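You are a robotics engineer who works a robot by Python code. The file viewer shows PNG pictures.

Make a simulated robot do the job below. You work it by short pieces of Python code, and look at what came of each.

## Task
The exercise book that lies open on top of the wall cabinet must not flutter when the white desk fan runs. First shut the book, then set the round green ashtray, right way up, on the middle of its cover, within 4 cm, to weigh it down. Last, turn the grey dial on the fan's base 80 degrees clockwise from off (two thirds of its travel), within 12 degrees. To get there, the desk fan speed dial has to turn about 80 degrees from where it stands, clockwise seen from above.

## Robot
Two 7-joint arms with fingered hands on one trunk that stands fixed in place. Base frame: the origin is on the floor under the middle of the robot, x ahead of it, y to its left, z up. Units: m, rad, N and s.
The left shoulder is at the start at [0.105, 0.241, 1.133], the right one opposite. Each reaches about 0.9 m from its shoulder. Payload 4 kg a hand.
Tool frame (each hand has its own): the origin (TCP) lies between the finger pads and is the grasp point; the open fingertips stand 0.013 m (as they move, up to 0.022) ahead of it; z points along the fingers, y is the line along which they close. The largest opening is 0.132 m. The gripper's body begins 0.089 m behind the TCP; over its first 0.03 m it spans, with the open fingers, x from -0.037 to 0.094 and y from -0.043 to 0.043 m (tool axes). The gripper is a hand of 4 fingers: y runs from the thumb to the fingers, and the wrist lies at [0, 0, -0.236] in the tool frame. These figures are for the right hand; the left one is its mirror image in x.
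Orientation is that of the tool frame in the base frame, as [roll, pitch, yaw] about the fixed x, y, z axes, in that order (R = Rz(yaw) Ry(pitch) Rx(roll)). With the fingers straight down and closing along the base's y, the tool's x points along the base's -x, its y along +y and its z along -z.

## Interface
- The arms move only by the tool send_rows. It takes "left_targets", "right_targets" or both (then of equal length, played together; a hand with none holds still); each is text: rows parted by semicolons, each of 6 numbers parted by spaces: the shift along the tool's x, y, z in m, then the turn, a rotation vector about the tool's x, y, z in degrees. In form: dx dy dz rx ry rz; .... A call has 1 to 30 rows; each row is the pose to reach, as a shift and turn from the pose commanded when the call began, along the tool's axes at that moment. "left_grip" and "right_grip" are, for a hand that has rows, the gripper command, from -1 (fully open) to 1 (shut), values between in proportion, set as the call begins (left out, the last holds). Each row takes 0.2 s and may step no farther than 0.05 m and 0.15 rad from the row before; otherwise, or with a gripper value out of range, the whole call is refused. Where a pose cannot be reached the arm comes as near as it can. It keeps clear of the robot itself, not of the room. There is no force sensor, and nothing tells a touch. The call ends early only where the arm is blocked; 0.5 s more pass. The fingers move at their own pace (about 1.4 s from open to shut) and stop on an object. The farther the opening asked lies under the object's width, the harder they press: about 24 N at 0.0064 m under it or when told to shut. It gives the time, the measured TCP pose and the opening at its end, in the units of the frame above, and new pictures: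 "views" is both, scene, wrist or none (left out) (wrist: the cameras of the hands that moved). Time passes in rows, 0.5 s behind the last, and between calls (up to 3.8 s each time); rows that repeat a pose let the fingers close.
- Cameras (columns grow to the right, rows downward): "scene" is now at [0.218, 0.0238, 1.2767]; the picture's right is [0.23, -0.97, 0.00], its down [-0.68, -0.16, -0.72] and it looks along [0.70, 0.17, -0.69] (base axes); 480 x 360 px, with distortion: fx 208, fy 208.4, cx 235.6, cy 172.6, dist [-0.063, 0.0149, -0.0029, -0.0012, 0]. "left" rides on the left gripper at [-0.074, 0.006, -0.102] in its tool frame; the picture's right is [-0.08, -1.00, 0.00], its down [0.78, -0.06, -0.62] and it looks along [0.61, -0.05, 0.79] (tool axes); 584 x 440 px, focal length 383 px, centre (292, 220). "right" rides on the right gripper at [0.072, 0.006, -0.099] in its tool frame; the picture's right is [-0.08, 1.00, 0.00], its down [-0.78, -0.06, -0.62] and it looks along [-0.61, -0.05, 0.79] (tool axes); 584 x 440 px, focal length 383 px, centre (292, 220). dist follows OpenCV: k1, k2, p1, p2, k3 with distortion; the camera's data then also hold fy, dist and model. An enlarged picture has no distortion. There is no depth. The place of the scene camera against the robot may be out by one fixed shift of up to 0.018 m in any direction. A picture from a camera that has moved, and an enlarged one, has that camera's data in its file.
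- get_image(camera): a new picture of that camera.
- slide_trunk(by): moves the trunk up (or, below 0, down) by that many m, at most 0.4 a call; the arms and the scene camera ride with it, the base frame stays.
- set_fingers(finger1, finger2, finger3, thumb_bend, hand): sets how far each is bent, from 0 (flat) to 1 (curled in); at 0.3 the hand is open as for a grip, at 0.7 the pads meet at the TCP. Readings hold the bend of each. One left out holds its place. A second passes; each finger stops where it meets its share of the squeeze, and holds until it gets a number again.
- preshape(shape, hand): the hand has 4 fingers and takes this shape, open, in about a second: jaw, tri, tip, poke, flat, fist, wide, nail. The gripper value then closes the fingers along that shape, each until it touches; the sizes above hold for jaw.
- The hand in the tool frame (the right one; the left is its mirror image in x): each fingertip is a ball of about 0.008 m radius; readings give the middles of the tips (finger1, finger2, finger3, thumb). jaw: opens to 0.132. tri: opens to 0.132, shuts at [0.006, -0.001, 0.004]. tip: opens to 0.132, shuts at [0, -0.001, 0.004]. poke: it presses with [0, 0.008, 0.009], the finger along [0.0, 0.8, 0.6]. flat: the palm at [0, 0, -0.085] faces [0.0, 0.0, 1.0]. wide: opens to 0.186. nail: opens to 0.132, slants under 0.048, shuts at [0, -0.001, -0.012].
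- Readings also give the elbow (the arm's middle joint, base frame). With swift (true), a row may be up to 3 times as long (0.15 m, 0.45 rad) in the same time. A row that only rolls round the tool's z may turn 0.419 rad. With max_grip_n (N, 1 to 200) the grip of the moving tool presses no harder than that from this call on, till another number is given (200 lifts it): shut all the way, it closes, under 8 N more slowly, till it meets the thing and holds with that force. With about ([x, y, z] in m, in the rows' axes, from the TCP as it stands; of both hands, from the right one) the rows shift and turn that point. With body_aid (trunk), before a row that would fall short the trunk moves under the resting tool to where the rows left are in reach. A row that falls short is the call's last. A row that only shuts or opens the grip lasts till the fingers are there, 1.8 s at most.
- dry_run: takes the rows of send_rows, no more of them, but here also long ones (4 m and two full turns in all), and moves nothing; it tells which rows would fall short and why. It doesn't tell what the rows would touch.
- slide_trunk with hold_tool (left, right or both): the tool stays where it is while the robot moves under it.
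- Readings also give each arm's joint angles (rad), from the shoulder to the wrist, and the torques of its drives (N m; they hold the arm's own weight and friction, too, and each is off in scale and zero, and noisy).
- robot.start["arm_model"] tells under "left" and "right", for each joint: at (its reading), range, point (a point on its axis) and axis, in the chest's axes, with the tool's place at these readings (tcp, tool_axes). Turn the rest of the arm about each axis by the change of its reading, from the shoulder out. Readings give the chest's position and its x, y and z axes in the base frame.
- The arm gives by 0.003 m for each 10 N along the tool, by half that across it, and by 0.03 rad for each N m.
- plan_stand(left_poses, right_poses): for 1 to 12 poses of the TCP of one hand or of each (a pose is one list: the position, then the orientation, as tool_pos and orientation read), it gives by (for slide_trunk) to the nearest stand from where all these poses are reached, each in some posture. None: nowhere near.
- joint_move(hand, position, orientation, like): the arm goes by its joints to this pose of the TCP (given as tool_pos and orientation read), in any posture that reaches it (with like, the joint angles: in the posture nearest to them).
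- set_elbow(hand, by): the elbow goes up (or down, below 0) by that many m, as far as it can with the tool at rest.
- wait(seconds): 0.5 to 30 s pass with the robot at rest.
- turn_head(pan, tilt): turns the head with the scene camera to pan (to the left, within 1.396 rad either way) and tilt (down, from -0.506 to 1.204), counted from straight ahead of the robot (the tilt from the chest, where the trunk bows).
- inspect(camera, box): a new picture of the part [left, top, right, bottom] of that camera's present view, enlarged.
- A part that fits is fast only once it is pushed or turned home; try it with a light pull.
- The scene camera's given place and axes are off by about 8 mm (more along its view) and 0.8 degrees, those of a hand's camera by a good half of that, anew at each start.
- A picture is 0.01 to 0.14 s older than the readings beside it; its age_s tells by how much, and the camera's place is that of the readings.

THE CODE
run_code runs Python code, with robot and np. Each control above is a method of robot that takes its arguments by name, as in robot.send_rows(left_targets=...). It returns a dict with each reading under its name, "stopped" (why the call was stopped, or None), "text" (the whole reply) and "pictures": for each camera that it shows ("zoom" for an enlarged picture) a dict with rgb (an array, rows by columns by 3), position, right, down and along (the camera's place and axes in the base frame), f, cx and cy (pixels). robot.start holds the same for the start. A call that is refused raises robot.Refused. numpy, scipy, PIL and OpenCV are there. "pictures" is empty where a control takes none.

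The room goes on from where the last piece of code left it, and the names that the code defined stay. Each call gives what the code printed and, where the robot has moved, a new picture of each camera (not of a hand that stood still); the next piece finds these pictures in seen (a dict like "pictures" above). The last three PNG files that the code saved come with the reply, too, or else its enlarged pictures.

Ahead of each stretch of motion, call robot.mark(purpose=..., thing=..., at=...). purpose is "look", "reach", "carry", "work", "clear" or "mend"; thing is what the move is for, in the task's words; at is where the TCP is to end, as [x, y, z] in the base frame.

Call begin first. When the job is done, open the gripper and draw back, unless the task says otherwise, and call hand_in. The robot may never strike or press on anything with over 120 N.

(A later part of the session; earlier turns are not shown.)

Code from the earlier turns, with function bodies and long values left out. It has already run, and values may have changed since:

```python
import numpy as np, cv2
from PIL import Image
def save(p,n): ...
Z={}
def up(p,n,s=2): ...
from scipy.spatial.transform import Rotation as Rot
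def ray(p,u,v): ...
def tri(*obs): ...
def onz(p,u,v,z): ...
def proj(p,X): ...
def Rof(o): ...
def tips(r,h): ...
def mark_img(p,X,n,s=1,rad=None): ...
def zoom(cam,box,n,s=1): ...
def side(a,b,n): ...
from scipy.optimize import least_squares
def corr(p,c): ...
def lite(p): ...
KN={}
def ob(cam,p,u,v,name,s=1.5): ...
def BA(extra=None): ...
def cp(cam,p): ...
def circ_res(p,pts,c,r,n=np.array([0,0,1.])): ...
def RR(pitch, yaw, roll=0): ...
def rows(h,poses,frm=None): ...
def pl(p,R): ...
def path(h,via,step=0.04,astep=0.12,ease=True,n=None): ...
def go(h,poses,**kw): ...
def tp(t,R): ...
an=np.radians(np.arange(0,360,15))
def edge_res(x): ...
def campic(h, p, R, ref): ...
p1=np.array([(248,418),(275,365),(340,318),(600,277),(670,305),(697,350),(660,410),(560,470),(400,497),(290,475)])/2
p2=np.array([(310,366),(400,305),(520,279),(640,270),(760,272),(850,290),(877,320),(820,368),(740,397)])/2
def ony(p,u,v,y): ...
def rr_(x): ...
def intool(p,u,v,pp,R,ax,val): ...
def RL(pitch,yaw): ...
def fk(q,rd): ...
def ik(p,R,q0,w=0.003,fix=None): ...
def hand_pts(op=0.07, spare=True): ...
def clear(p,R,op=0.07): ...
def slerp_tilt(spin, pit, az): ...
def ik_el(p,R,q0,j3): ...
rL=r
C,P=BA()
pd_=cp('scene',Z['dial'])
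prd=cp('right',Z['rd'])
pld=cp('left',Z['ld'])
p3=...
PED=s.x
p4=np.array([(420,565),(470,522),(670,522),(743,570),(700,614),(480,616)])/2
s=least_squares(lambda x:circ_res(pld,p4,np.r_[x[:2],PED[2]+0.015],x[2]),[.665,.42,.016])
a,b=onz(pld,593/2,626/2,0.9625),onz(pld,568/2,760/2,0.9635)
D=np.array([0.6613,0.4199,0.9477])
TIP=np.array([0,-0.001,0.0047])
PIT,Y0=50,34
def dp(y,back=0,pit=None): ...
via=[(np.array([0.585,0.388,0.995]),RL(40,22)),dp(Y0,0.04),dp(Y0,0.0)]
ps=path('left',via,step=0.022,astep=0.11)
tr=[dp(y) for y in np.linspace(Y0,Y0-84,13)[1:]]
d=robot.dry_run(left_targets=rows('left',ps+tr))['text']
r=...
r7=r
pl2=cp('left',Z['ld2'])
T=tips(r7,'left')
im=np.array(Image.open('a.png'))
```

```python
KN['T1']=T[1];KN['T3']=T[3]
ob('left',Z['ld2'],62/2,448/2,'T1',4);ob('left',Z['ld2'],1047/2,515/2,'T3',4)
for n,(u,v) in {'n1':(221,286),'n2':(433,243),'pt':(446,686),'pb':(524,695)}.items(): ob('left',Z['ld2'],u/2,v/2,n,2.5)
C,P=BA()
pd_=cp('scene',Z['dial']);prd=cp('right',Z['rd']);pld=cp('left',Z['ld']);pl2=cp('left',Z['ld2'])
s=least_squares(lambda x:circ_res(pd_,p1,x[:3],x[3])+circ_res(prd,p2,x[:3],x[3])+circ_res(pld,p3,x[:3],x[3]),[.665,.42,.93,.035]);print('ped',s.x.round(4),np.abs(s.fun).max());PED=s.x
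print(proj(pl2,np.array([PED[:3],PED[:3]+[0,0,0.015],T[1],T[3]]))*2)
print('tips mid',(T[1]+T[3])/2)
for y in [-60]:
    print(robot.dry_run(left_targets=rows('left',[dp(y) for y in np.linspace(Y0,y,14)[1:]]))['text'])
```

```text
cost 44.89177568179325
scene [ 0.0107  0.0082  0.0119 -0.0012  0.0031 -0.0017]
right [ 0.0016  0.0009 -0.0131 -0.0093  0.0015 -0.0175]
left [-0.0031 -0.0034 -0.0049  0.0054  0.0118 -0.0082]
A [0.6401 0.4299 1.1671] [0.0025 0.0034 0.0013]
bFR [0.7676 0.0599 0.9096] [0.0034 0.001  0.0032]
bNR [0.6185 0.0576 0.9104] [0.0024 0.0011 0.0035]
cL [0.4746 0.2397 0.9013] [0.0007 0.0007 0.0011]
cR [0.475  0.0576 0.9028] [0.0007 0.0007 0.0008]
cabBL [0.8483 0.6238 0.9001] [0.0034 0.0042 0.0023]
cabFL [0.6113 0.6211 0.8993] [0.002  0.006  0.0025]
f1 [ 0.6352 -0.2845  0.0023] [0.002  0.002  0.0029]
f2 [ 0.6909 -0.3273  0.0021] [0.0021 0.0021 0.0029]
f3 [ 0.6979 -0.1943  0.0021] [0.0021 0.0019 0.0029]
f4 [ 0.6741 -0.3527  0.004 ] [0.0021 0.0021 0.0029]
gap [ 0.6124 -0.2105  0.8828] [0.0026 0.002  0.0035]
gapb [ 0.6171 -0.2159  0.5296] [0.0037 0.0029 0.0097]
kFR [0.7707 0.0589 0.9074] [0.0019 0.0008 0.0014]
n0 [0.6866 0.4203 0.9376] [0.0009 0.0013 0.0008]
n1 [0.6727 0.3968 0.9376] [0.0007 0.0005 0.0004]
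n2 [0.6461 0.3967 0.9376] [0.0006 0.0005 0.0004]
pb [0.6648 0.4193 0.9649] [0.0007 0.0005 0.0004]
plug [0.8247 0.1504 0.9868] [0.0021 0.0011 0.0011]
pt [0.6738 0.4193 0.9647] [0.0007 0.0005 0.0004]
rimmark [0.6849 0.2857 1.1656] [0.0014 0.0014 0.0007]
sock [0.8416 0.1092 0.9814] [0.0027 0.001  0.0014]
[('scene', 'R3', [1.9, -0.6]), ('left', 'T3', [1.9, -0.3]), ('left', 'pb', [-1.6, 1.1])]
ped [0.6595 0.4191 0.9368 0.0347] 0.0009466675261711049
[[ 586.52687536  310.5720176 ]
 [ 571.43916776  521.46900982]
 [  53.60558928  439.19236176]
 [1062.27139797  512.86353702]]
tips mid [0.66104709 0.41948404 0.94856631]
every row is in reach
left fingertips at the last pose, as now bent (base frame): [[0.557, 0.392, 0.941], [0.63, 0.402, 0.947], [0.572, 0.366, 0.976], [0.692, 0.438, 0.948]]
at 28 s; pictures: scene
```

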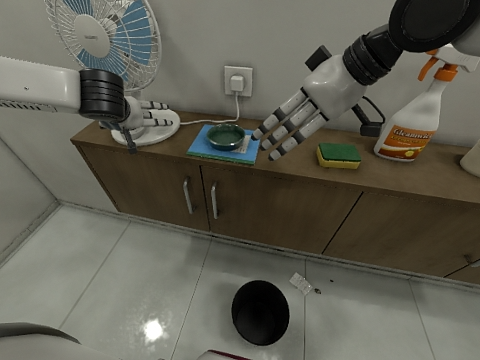

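```python
rR=r7
def track(q,poses,W=np.ones(7),nsub=4):
    out=[];pprev,Rprev,_=fk(q,rR)
    for p,R in poses:
        for k in range(1,nsub+1):
            pt=pprev+(p-pprev)*k/nsub;Rt=Rot.from_rotvec(Rot.from_matrix(R@Rprev.T).as_rotvec()*k/nsub).as_matrix()@Rprev
            for it in range(4):
                a,B,_=fk(q,rR);e=np.r_[pt-a,Rot.from_matrix(Rt@B.T).as_rotvec()]
                J=np.zeros((6,7))
                for i in range(7):
                    dq=q.copy();dq[i]+=1e-5;a2,B2,_=fk(dq,rR);J[:,i]=np.r_[a2-a,Rot.from_matrix(B2@B.T).as_rotvec()]/1e-5
                Jw=J/W;q=q+(Jw.T@np.linalg.solve(Jw@Jw.T+1e-6*np.eye(6),e))/W
        pprev,Rprev=p,R;out.append(q.copy())
    return np.array(out)
qa=np.array(rL['left_joint angles']);qb=np.array(r7['left_joint angles'])
print('real',qb);print('min-norm',track(qa,ps)[-1].round(3))
D=np.array([0.6597,0.4194,0.9455])
print(track(qb,[dp(y) for y in np.linspace(Y0,Y0-84,13)]).round(2))
```

```text
real [ 2.395  1.004  0.77   2.011 -2.342 -1.232  0.227]
min-norm [ 2.429  0.977  0.714  2.009 -2.332 -1.208  0.255]
[[ 2.39  1.    0.77  2.01 -2.35 -1.23  0.24]
 [ 2.42  1.07  0.74  2.04 -2.39 -1.13  0.12]
 [ 2.45  1.15  0.72  2.05 -2.4  -1.02 -0.01]
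 [ 2.48  1.21  0.7   2.05 -2.39 -0.91 -0.16]
 [ 2.52  1.27  0.67  2.03 -2.34 -0.79 -0.34]
 [ 2.56  1.31  0.63  2.   -2.23 -0.67 -0.56]
 [ 2.61  1.34  0.59  1.96 -2.05 -0.56 -0.83]
 [ 2.64  1.35  0.55  1.9  -1.79 -0.49 -1.18]
 [ 2.62  1.36  0.57  1.83 -1.46 -0.47 -1.59]
 [ 2.54  1.36  0.65  1.75 -1.15 -0.51 -1.98]
 [ 2.44  1.35  0.75  1.65 -0.91 -0.6  -2.29]
 [ 2.35  1.32  0.83  1.55 -0.73 -0.71 -2.54]
 [ 2.28  1.28  0.88  1.44 -0.6  -0.83 -2.74]]
at 28 s; pictures: none, as the robot has not moved
```

```python
robot.mark(purpose='reach',thing='grey dial on the fan',at=[float(v) for v in dp(Y0)[0]])
r=go('left',[dp(Y0)])
r=go('left',[dp(Y0)],left_grip=1,max_grip_n=14)
print(r['left_fingertips'],r['left_bend'],r['left_joint torques']);print(tips(r,'left').round(4))
zoom('left',[190,110,410,290],'ld3');up(Z['ld3'],'a.png',2)
```

```text
t 28.4 stopped None pos [0.6579, 0.4159, 0.9506] err [ 0.0006 -0.0007  0.0021] [-0.13 -0.11 -0.11] open 0.0546 joints [2.388, 1.004, 0.766, 2.012, -2.351, -1.23, 0.234] chest [0.0908, -0.0005, 1.1286]
t 30.6 stopped None pos [0.6579, 0.4159, 0.9508] err [ 0.0006 -0.0007  0.0023] [-0.13 -0.04 -0.12] open 0.0257 joints [2.389, 1.004, 0.766, 2.012, -2.349, -1.23, 0.234] chest [0.0908, -0.0002, 1.1286]
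[[-0.0234, 0.0875, -0.0017], [0.0001, 0.0189, 0.005], [0.0228, 0.0879, -0.0016], [-0.0002, -0.0225, 0.0042]] [0.16, 0.64, 0.16, 0.62] [13.78, -5.67, 8.87, -0.64, -0.47, 0.72, -0.03]
[[0.6931 0.3341 0.9342]
 [0.6717 0.4024 0.9477]
 [0.718  0.3504 0.9695]
 [0.6479 0.4363 0.9479]]
at 31 s; pictures: scene, left, a.png
```

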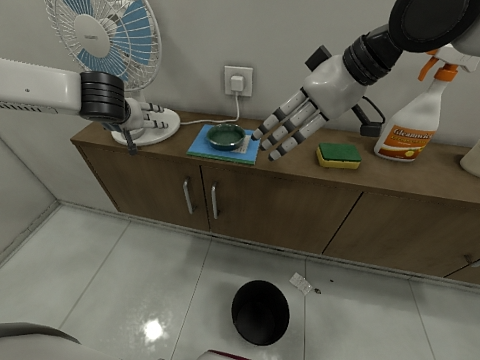

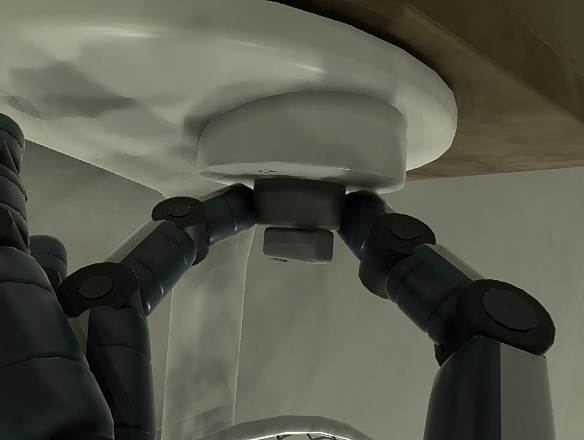

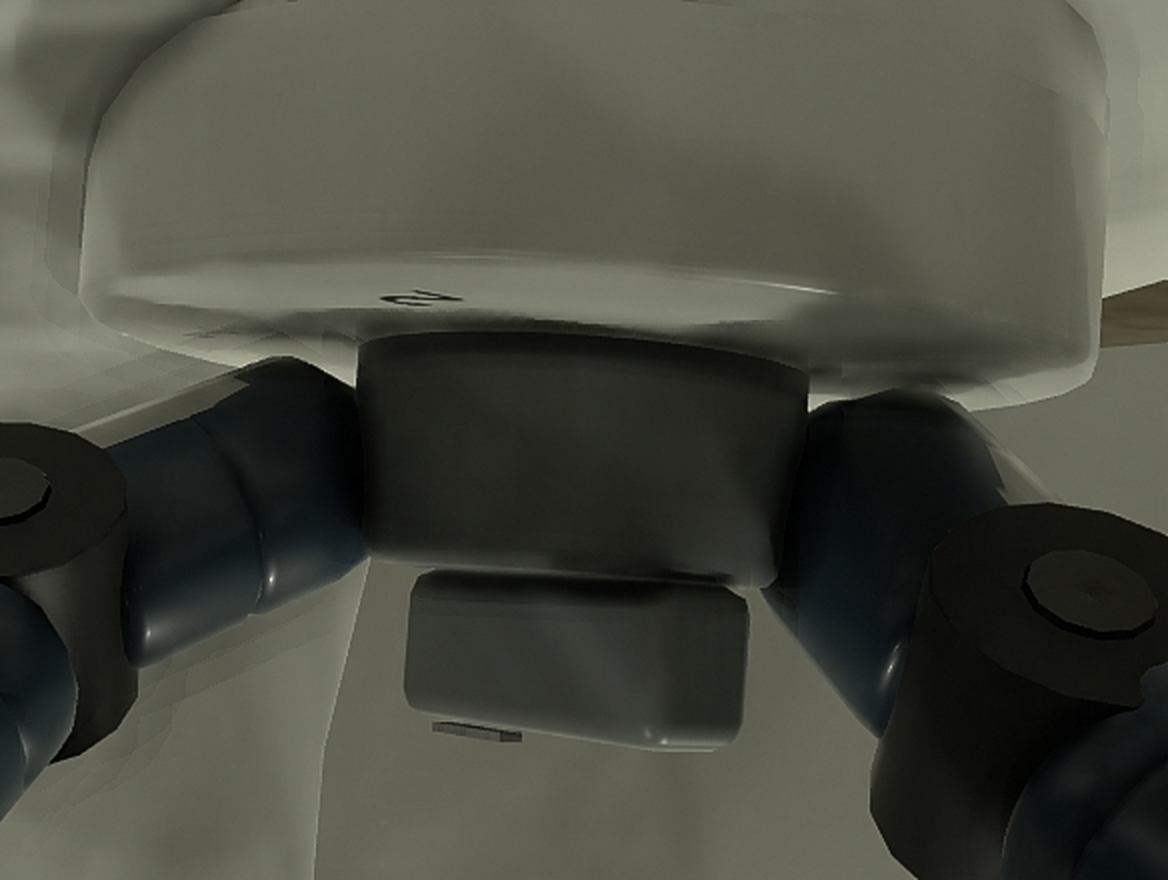

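```python
r8=r;S8=dict(seen)
zoom('scene',[110,95,180,150],'sd3');up(Z['sd3'],'a.png',2)
zoom('right',[350,200,430,260],'rd3')
T8=tips(r8,'left')
mark_img(cp('right',Z['rd3']),np.array([T8[1],T8[3],P['n2'],P['n1'],PED[:3],PED[:3]+[0,0,.015]]),'b.png',2)
pl3=cp('left',Z['ld3'])
mark_img(pl3,np.array([P[n] for n in ['n1','n2','pt','pb']]+[T8[1],T8[3]]+[np.array([PED[0]+rr*np.cos(a),PED[1]+rr*np.sin(a),z]) for a in an for z,rr in [(0.9368,0.0347),(0.952,0.015)]]),'c.png',2)
```

```text
at 31 s; pictures: a.png, b.png, c.png
```

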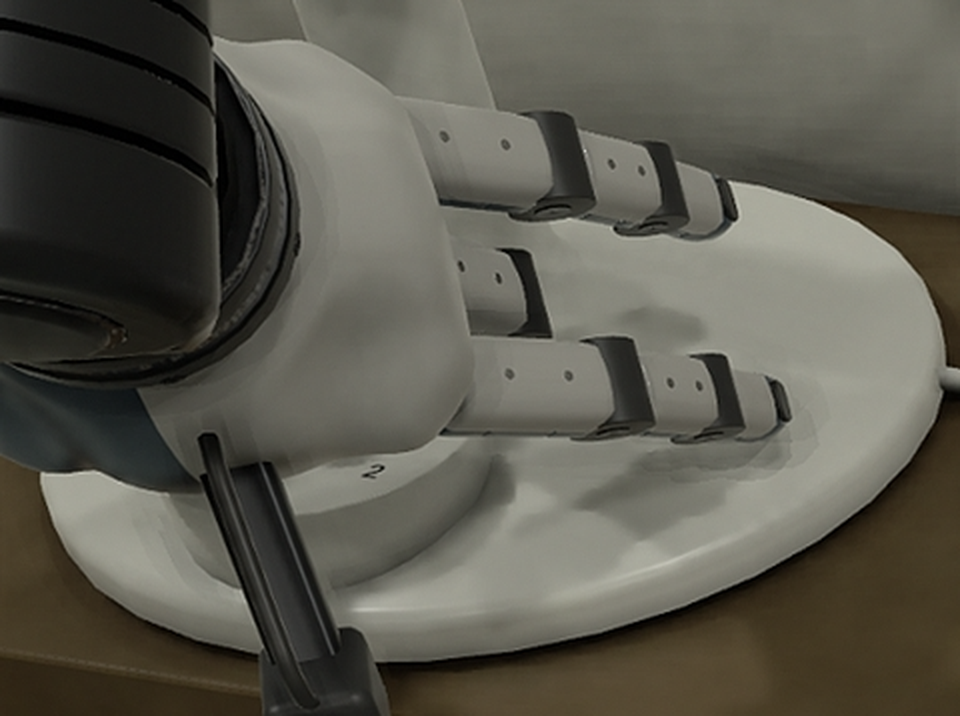

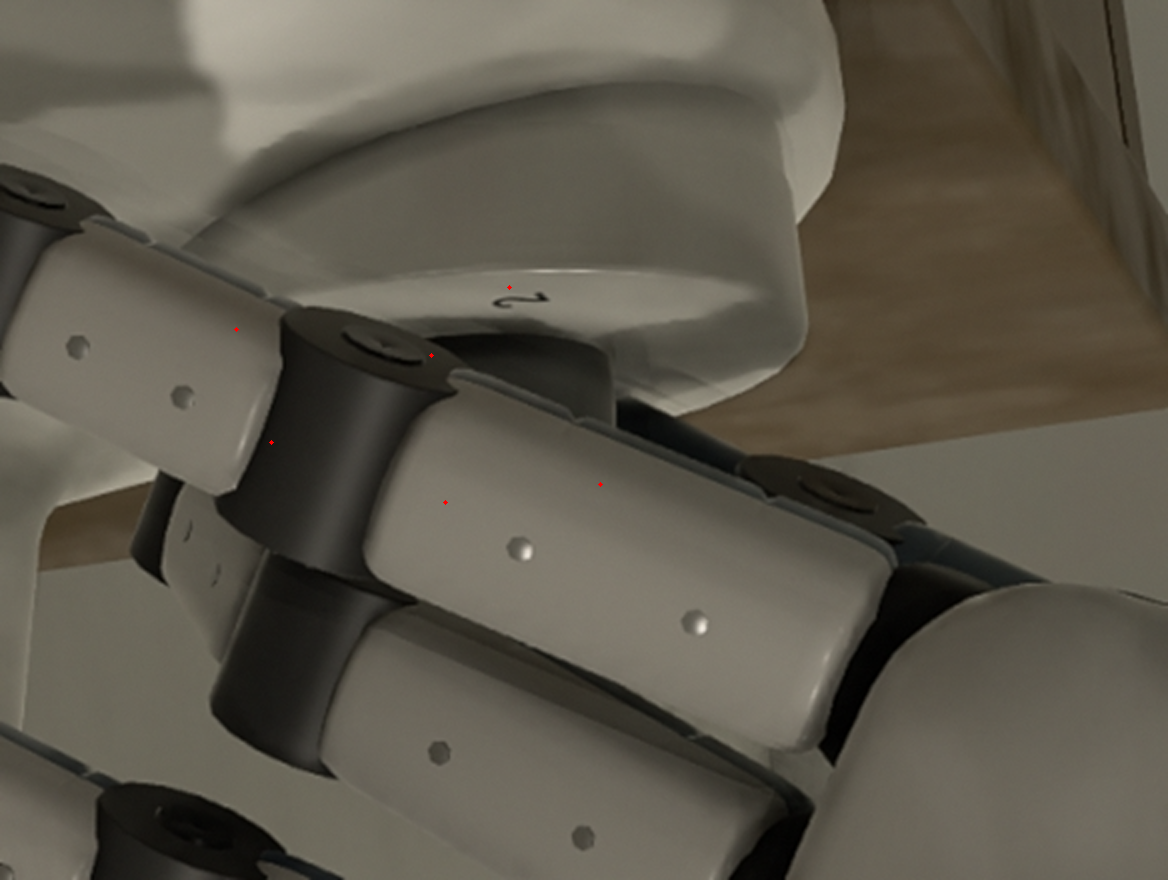

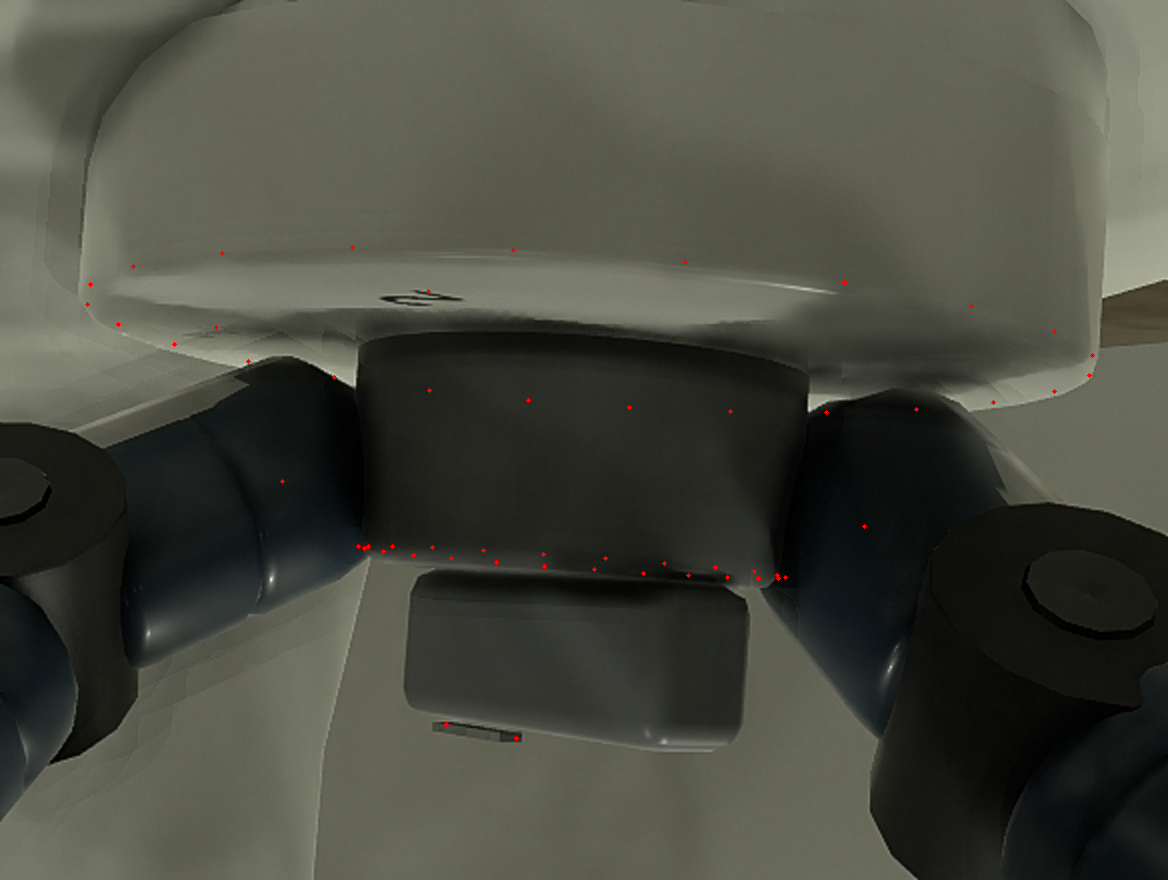

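```python
D0=D.copy()
tr=[]
for s in [0.03,0.08,0.14,0.205,0.27,0.335,0.40,0.465,0.53,0.595,0.66,0.725,0.79,0.85,0.91,0.965,1.0]:
    D=D0+np.array([0,0,0.001])*min(1,3*s)
    tr.append(dp(Y0-81*s))
d=robot.dry_run(left_targets=rows('left',tr))['text'];print(d)
if d.startswith('every row'):
    robot.mark(purpose='work',thing='grey dial on the fan',at=[float(v) for v in tr[-1][0]])
    r=go('left',tr)
    print(r['left_fingertips'],r['left_bend'],r['left_joint torques']);print(tips(r,'left').round(4))
    zoom('left',[190,110,410,290],'ld4');up(Z['ld4'],'a.png',2)
    zoom('right',[350,200,430,260],'rd4');up(Z['rd4'],'b.png',2)
    zoom('scene',[105,100,165,150],'sd4');up(Z['sd4'],'c.png',2)
```

```text
every row is in reach
left fingertips at the last pose, as now bent (base frame): [[0.581, 0.373, 0.933], [0.645, 0.406, 0.946], [0.601, 0.352, 0.968], [0.675, 0.435, 0.947]]
t 34.5 stopped None pos [0.6565, 0.42, 0.9495] err [-0.     -0.0014 -0.    ] [-0.14 -0.05  0.23] open 0.026 joints [2.328, 1.292, 0.836, 1.494, -0.641, -0.771, -2.662] chest [0.0907, -0.0005, 1.1287]
[[-0.0229, 0.0776, 0.0043], [0.0001, 0.0189, 0.005], [0.0232, 0.0782, 0.004], [0.0004, -0.0233, 0.0035]] [0.26, 0.64, 0.26, 0.61] [10.93, -7.16, 7.25, -0.15, 0.41, -0.03, -0.02]
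[[0.5922 0.3751 0.9292]
 [0.6454 0.4042 0.9464]
 [0.6118 0.3534 0.9648]
 [0.6755 0.4338 0.9475]]
at 36 s; pictures: scene, left, a.png, b.png, c.png
```

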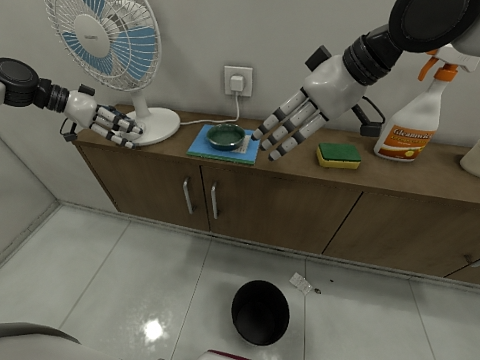

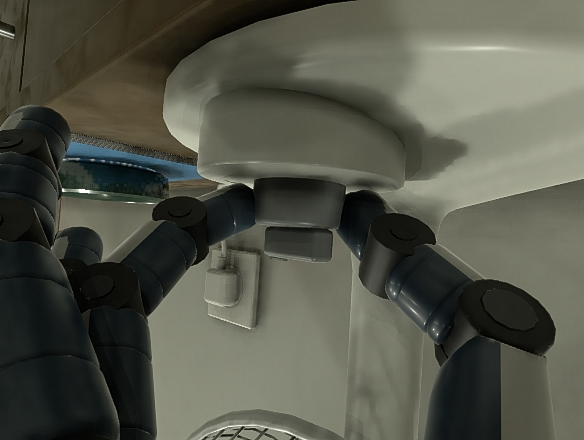

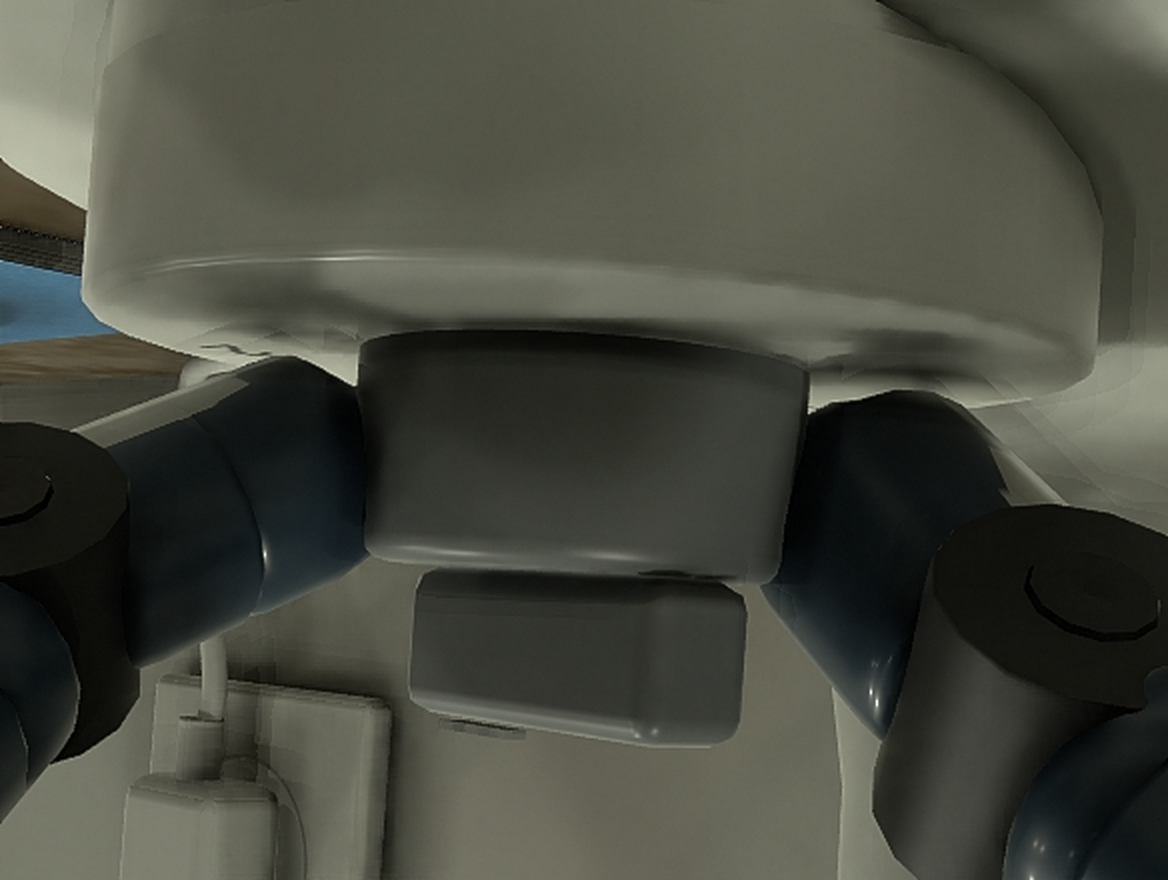

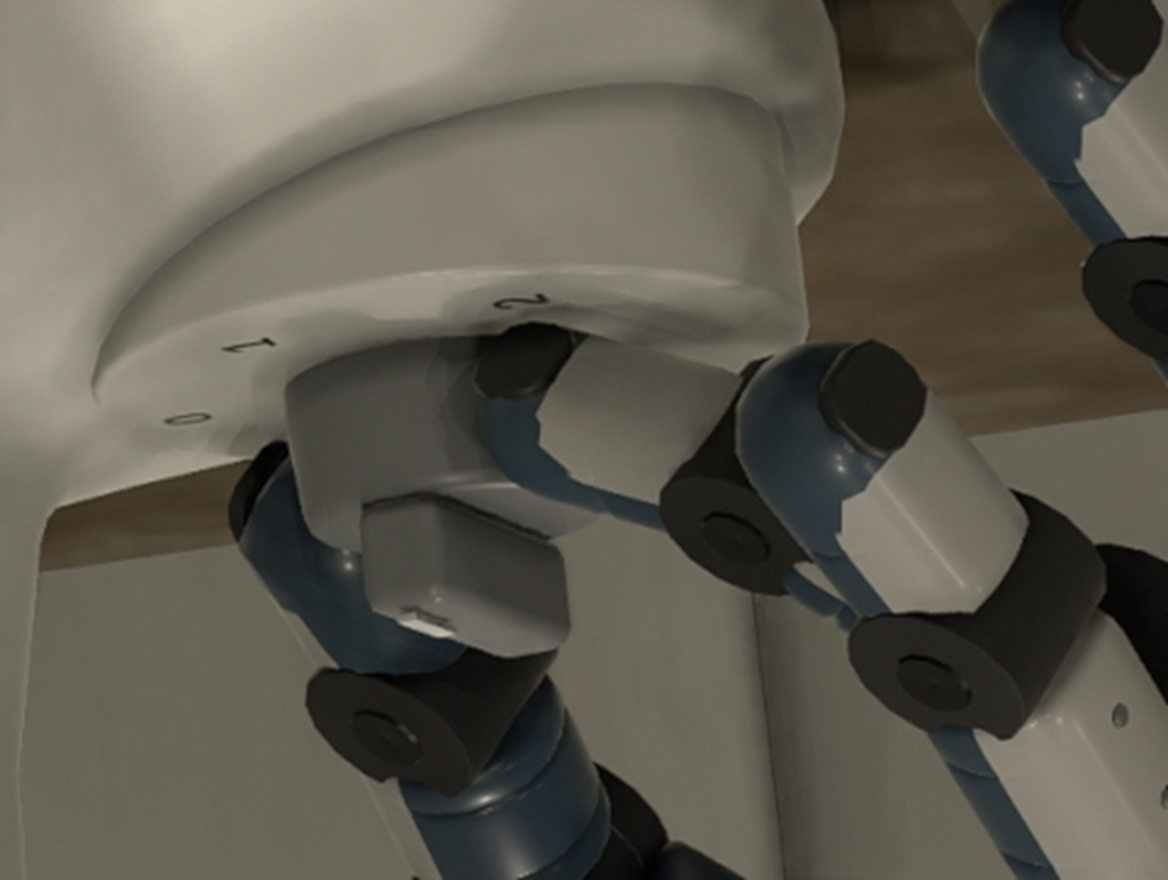

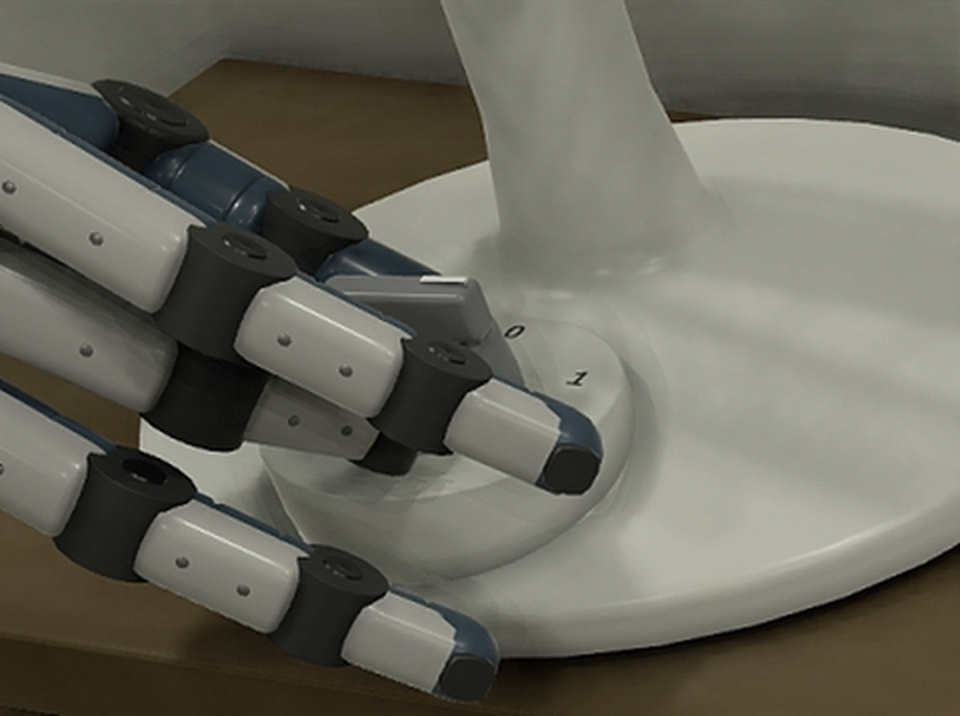

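```python
r9=r
ps4=cp('scene',Z['sd4']);pr4=cp('right',Z['rd4'])
def ang(a,b): return round(float(np.degrees(np.arctan2(b[1]-a[1],b[0]-a[0]))),1)
print('scene bar edge',ang(onz(ps4,332/2,289/2,0.9635),onz(ps4,462/2,292/2,0.9635)))
print('scene pointer',ang(onz(ps4,421/2,280/2,0.9647),onz(ps4,466/2,280/2,0.9647)))
tp_=tri((ps4,466/2,280/2),(pr4,409/2,616/2));print(tp_,ang(PED,tp_[0]))
print('n0,n1',tri((ps4,515/2,331/2),(pr4,187/2,419/2)),tri((ps4,577/2,378/2),(pr4,248/2,346/2)),P['n0'],P['n1'])
# retreat plan
Yf=Y0-81
pE=np.array([0.52,0.47,1.03])
via=[(dp(Yf,0.03)[0]+[-0.002,0,0.004],RL(PIT,Yf)),(np.array([0.585,0.475,1.0]),RL(PIT-4,Yf+10)),(pE,RL(38,-20))]
ret=[dp(Yf)]*2+path('left',via,step=0.03,astep=0.11)
print([clear(p,R,0.06).tolist() for p,R in ret])
print(robot.dry_run(left_targets=rows('left',ret))['text'])
```

```text
scene bar edge -78.8
scene pointer -76.3
(array([0.66  , 0.403 , 0.9663]), [0.0001, 0.0001]) -88.2
n0,n1 (array([0.684 , 0.4175, 0.9397]), [0.0003, 0.0003]) (array([0.671 , 0.3952, 0.9395]), [0.0004, 0.0004]) [0.68655039 0.42029858 0.93756201] [0.6726759  0.39683185 0.93757659]
[[0.019, 0.013, 0.01], [0.019, 0.013, 0.01], [0.022, 0.023, 0.024], [0.035, 0.045, 0.045], [0.052, 0.074, 0.064], [0.07, 0.103, 0.083], [0.087, 0.127, 0.096], [0.1, 0.148, 0.112], [0.114, 0.168, 0.128], [0.12, 0.175, 0.135]]
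every row is in reach
left fingertips at the last pose, as now bent (base frame): [[0.479, 0.402, 1.013], [0.516, 0.451, 1.026], [0.513, 0.39, 1.041], [0.53, 0.491, 1.028]]
at 38 s; pictures: scene
```

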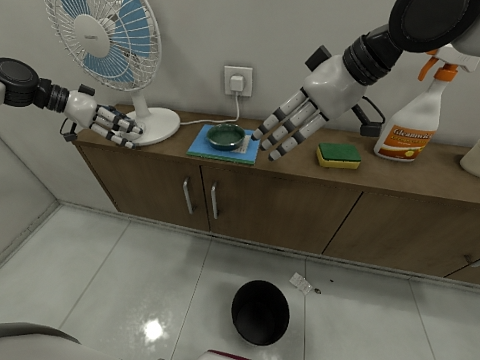

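```python
via=[(dp(Yf,0.03)[0]+[-0.003,0,0.001],RL(PIT,Yf)),(np.array([0.585,0.475,0.99]),RL(PIT-3,Yf+8)),(np.array([0.52,0.48,1.02]),RL(42,-25))]
ret=[dp(Yf)]*2+path('left',via,step=0.03,astep=0.11)
cl=np.array([clear(p,R,min(0.132,0.07+0.02*i)) for i,(p,R) in enumerate(ret)]);print(cl.tolist())
d=robot.dry_run(left_targets=rows('left',ret))['text'];print(d)
if d.startswith('every row') and cl.min()>0.005:
    robot.mark(purpose='clear',thing='grey dial on the fan',at=[float(v) for v in ret[-1][0]])
    r=go('left',ret,left_grip=-1)
    zoom('scene',[112,106,158,150],'sd5');up(Z['sd5'],'a.png',2)
    zoom('right',[350,200,430,260],'rd5');up(Z['rd5'],'b.png',2)
    zoom('scene',[178,110,278,180],'p5');up(Z['p5'],'c.png',2)
```

```text
[[0.019, 0.012, 0.009], [0.019, 0.01, 0.009], [0.023, 0.023, 0.023], [0.04, 0.05, 0.043], [0.061, 0.082, 0.068], [0.076, 0.112, 0.077], [0.095, 0.14, 0.089], [0.115, 0.168, 0.109], [0.122, 0.179, 0.118]]
every row is in reach
left fingertips at the last pose, as now bent (base frame): [[0.474, 0.415, 1.002], [0.515, 0.461, 1.016], [0.505, 0.401, 1.032], [0.532, 0.5, 1.018]]
t 44.1 stopped None pos [0.5212, 0.4799, 1.0187] err [ 0.0012 -0.0001 -0.0013] [-0.04  0.08  0.07] open 0.1311 joints [2.665, 1.806, 1.045, 1.977, -1.454, -1.232, -1.785] chest [0.0879, -0.001, 1.1347]
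at 45 s; pictures: scene, left, a.png, b.png, c.png
```

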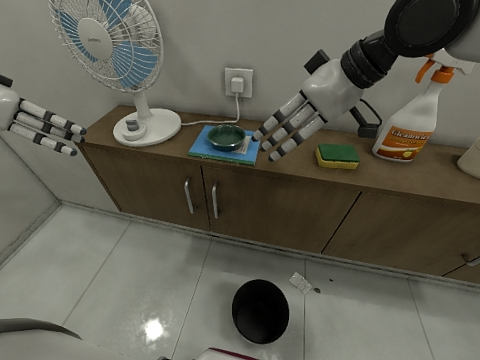

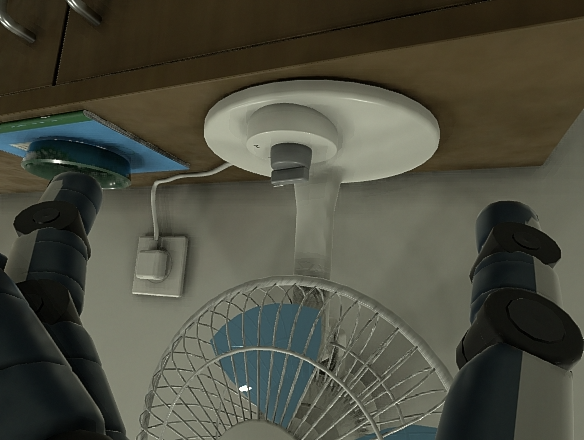

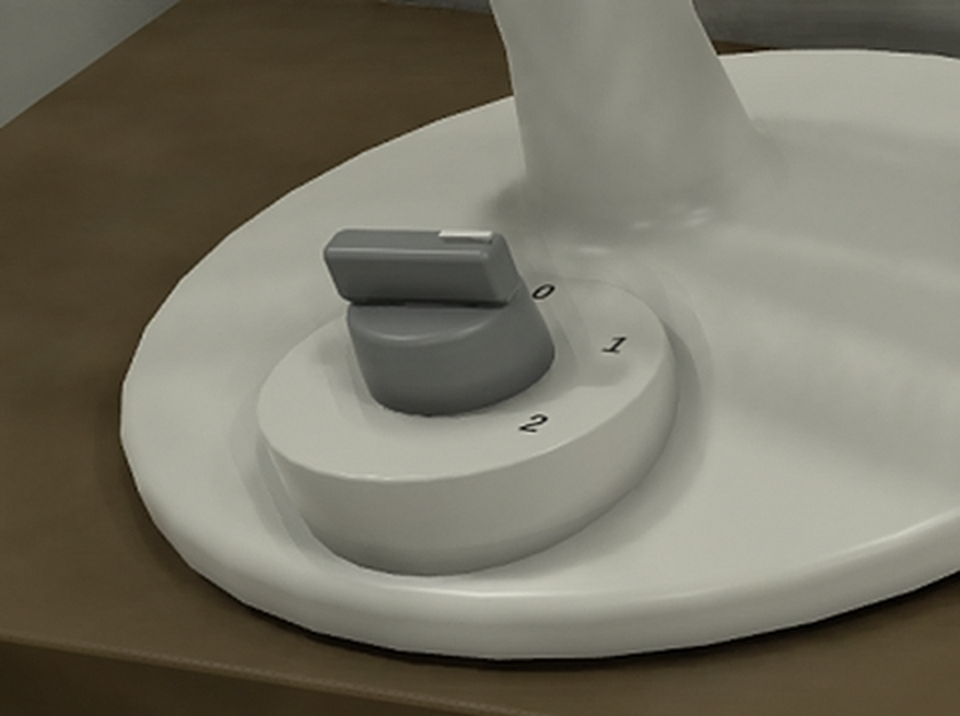

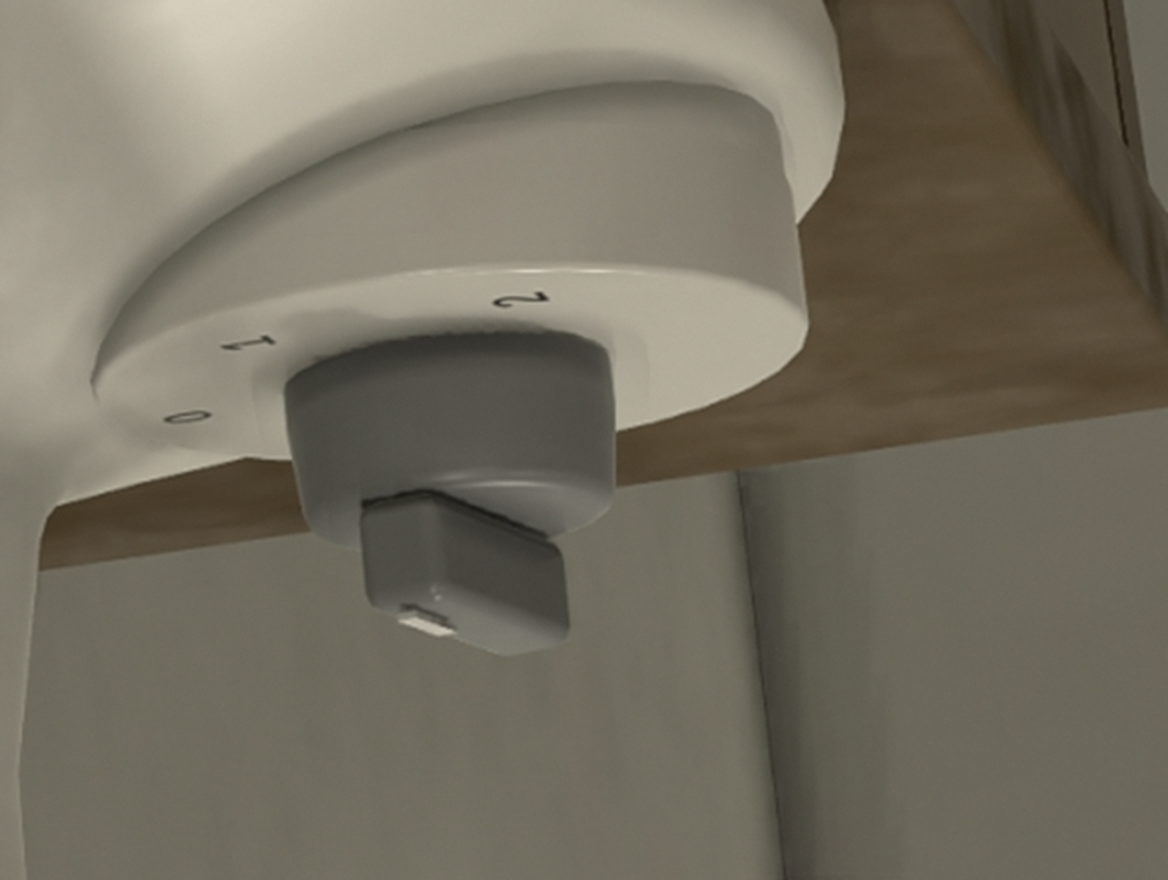

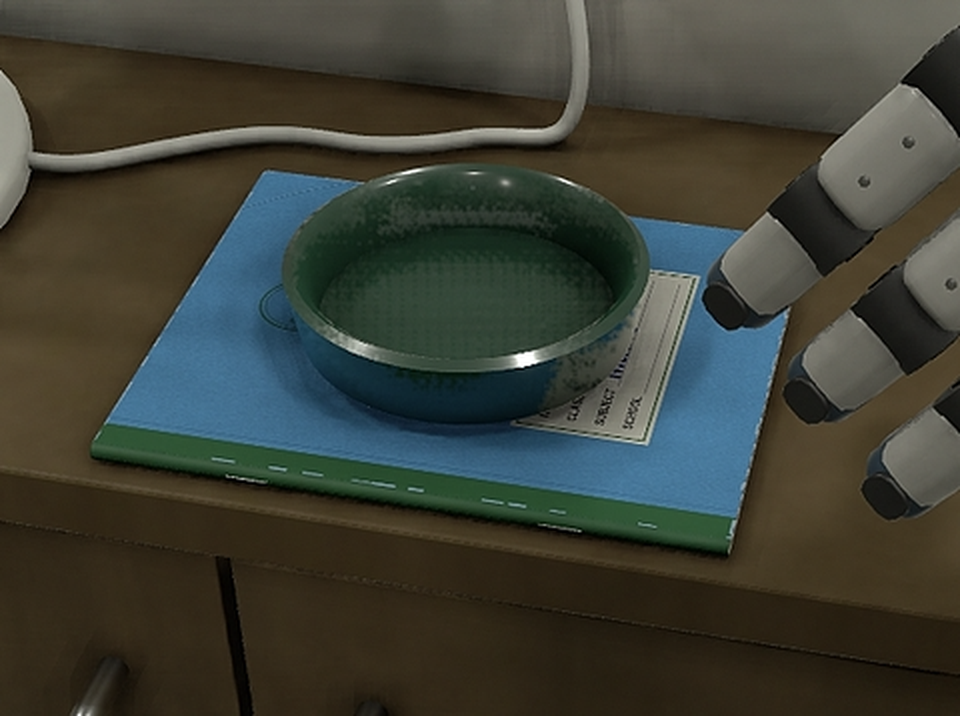

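```python
p5=cp('scene',Z['sd5'])
print('bar near edge',ang(onz(p5,330/2,249/2,0.9635),onz(p5,487/2,252/2,0.9635)),'far edge',ang(onz(p5,344/2,230/2,0.9635),onz(p5,495/2,232/2,0.9635)))
n0,n1,n2=[onz(p5,u/2,v/2,0.9375) for u,v in [(543,292),(614,345),(533,423)]];print(n0,n1,n2,'1->2',ang(n2,n1))
pq=cp('scene',Z['p5'])
pe2=np.array([(282,272),(650,268),(478,163),(460,372),(348,187),(588,186),(338,347),(588,342)])/2
s=least_squares(lambda x:circ_res(pq,pe2,np.r_[x[:2],0.936],x[2]),[.69,.15,.05]);print('ashtray',s.x.round(4))
a,b=onz(pq,265/2,171/2,0.907),onz(pq,730/2,543/2,0.907);print('cover middle',(a+b)/2)
print(tips(r,'right').round(3),r['right_opening'],r['left_opening'])
```

```text
bar near edge -78.5 far edge -77.8
[0.6864 0.4201 0.9375] [0.6731 0.3973 0.9375] [0.6467 0.3972 0.9375] 1->2 0.2
ashtray [0.6933 0.1499 0.0536]
cover middle [0.69625 0.1496  0.907  ]
[[ 0.516  0.013  1.022]
 [ 0.524  0.031  1.037]
 [ 0.532  0.048  1.049]
 [ 0.66  -0.031  1.038]] 0.132 0.1311
at 45 s; pictures: none, as the robot has not moved
```

Request:
hand_in()

```text
Handed in.
```

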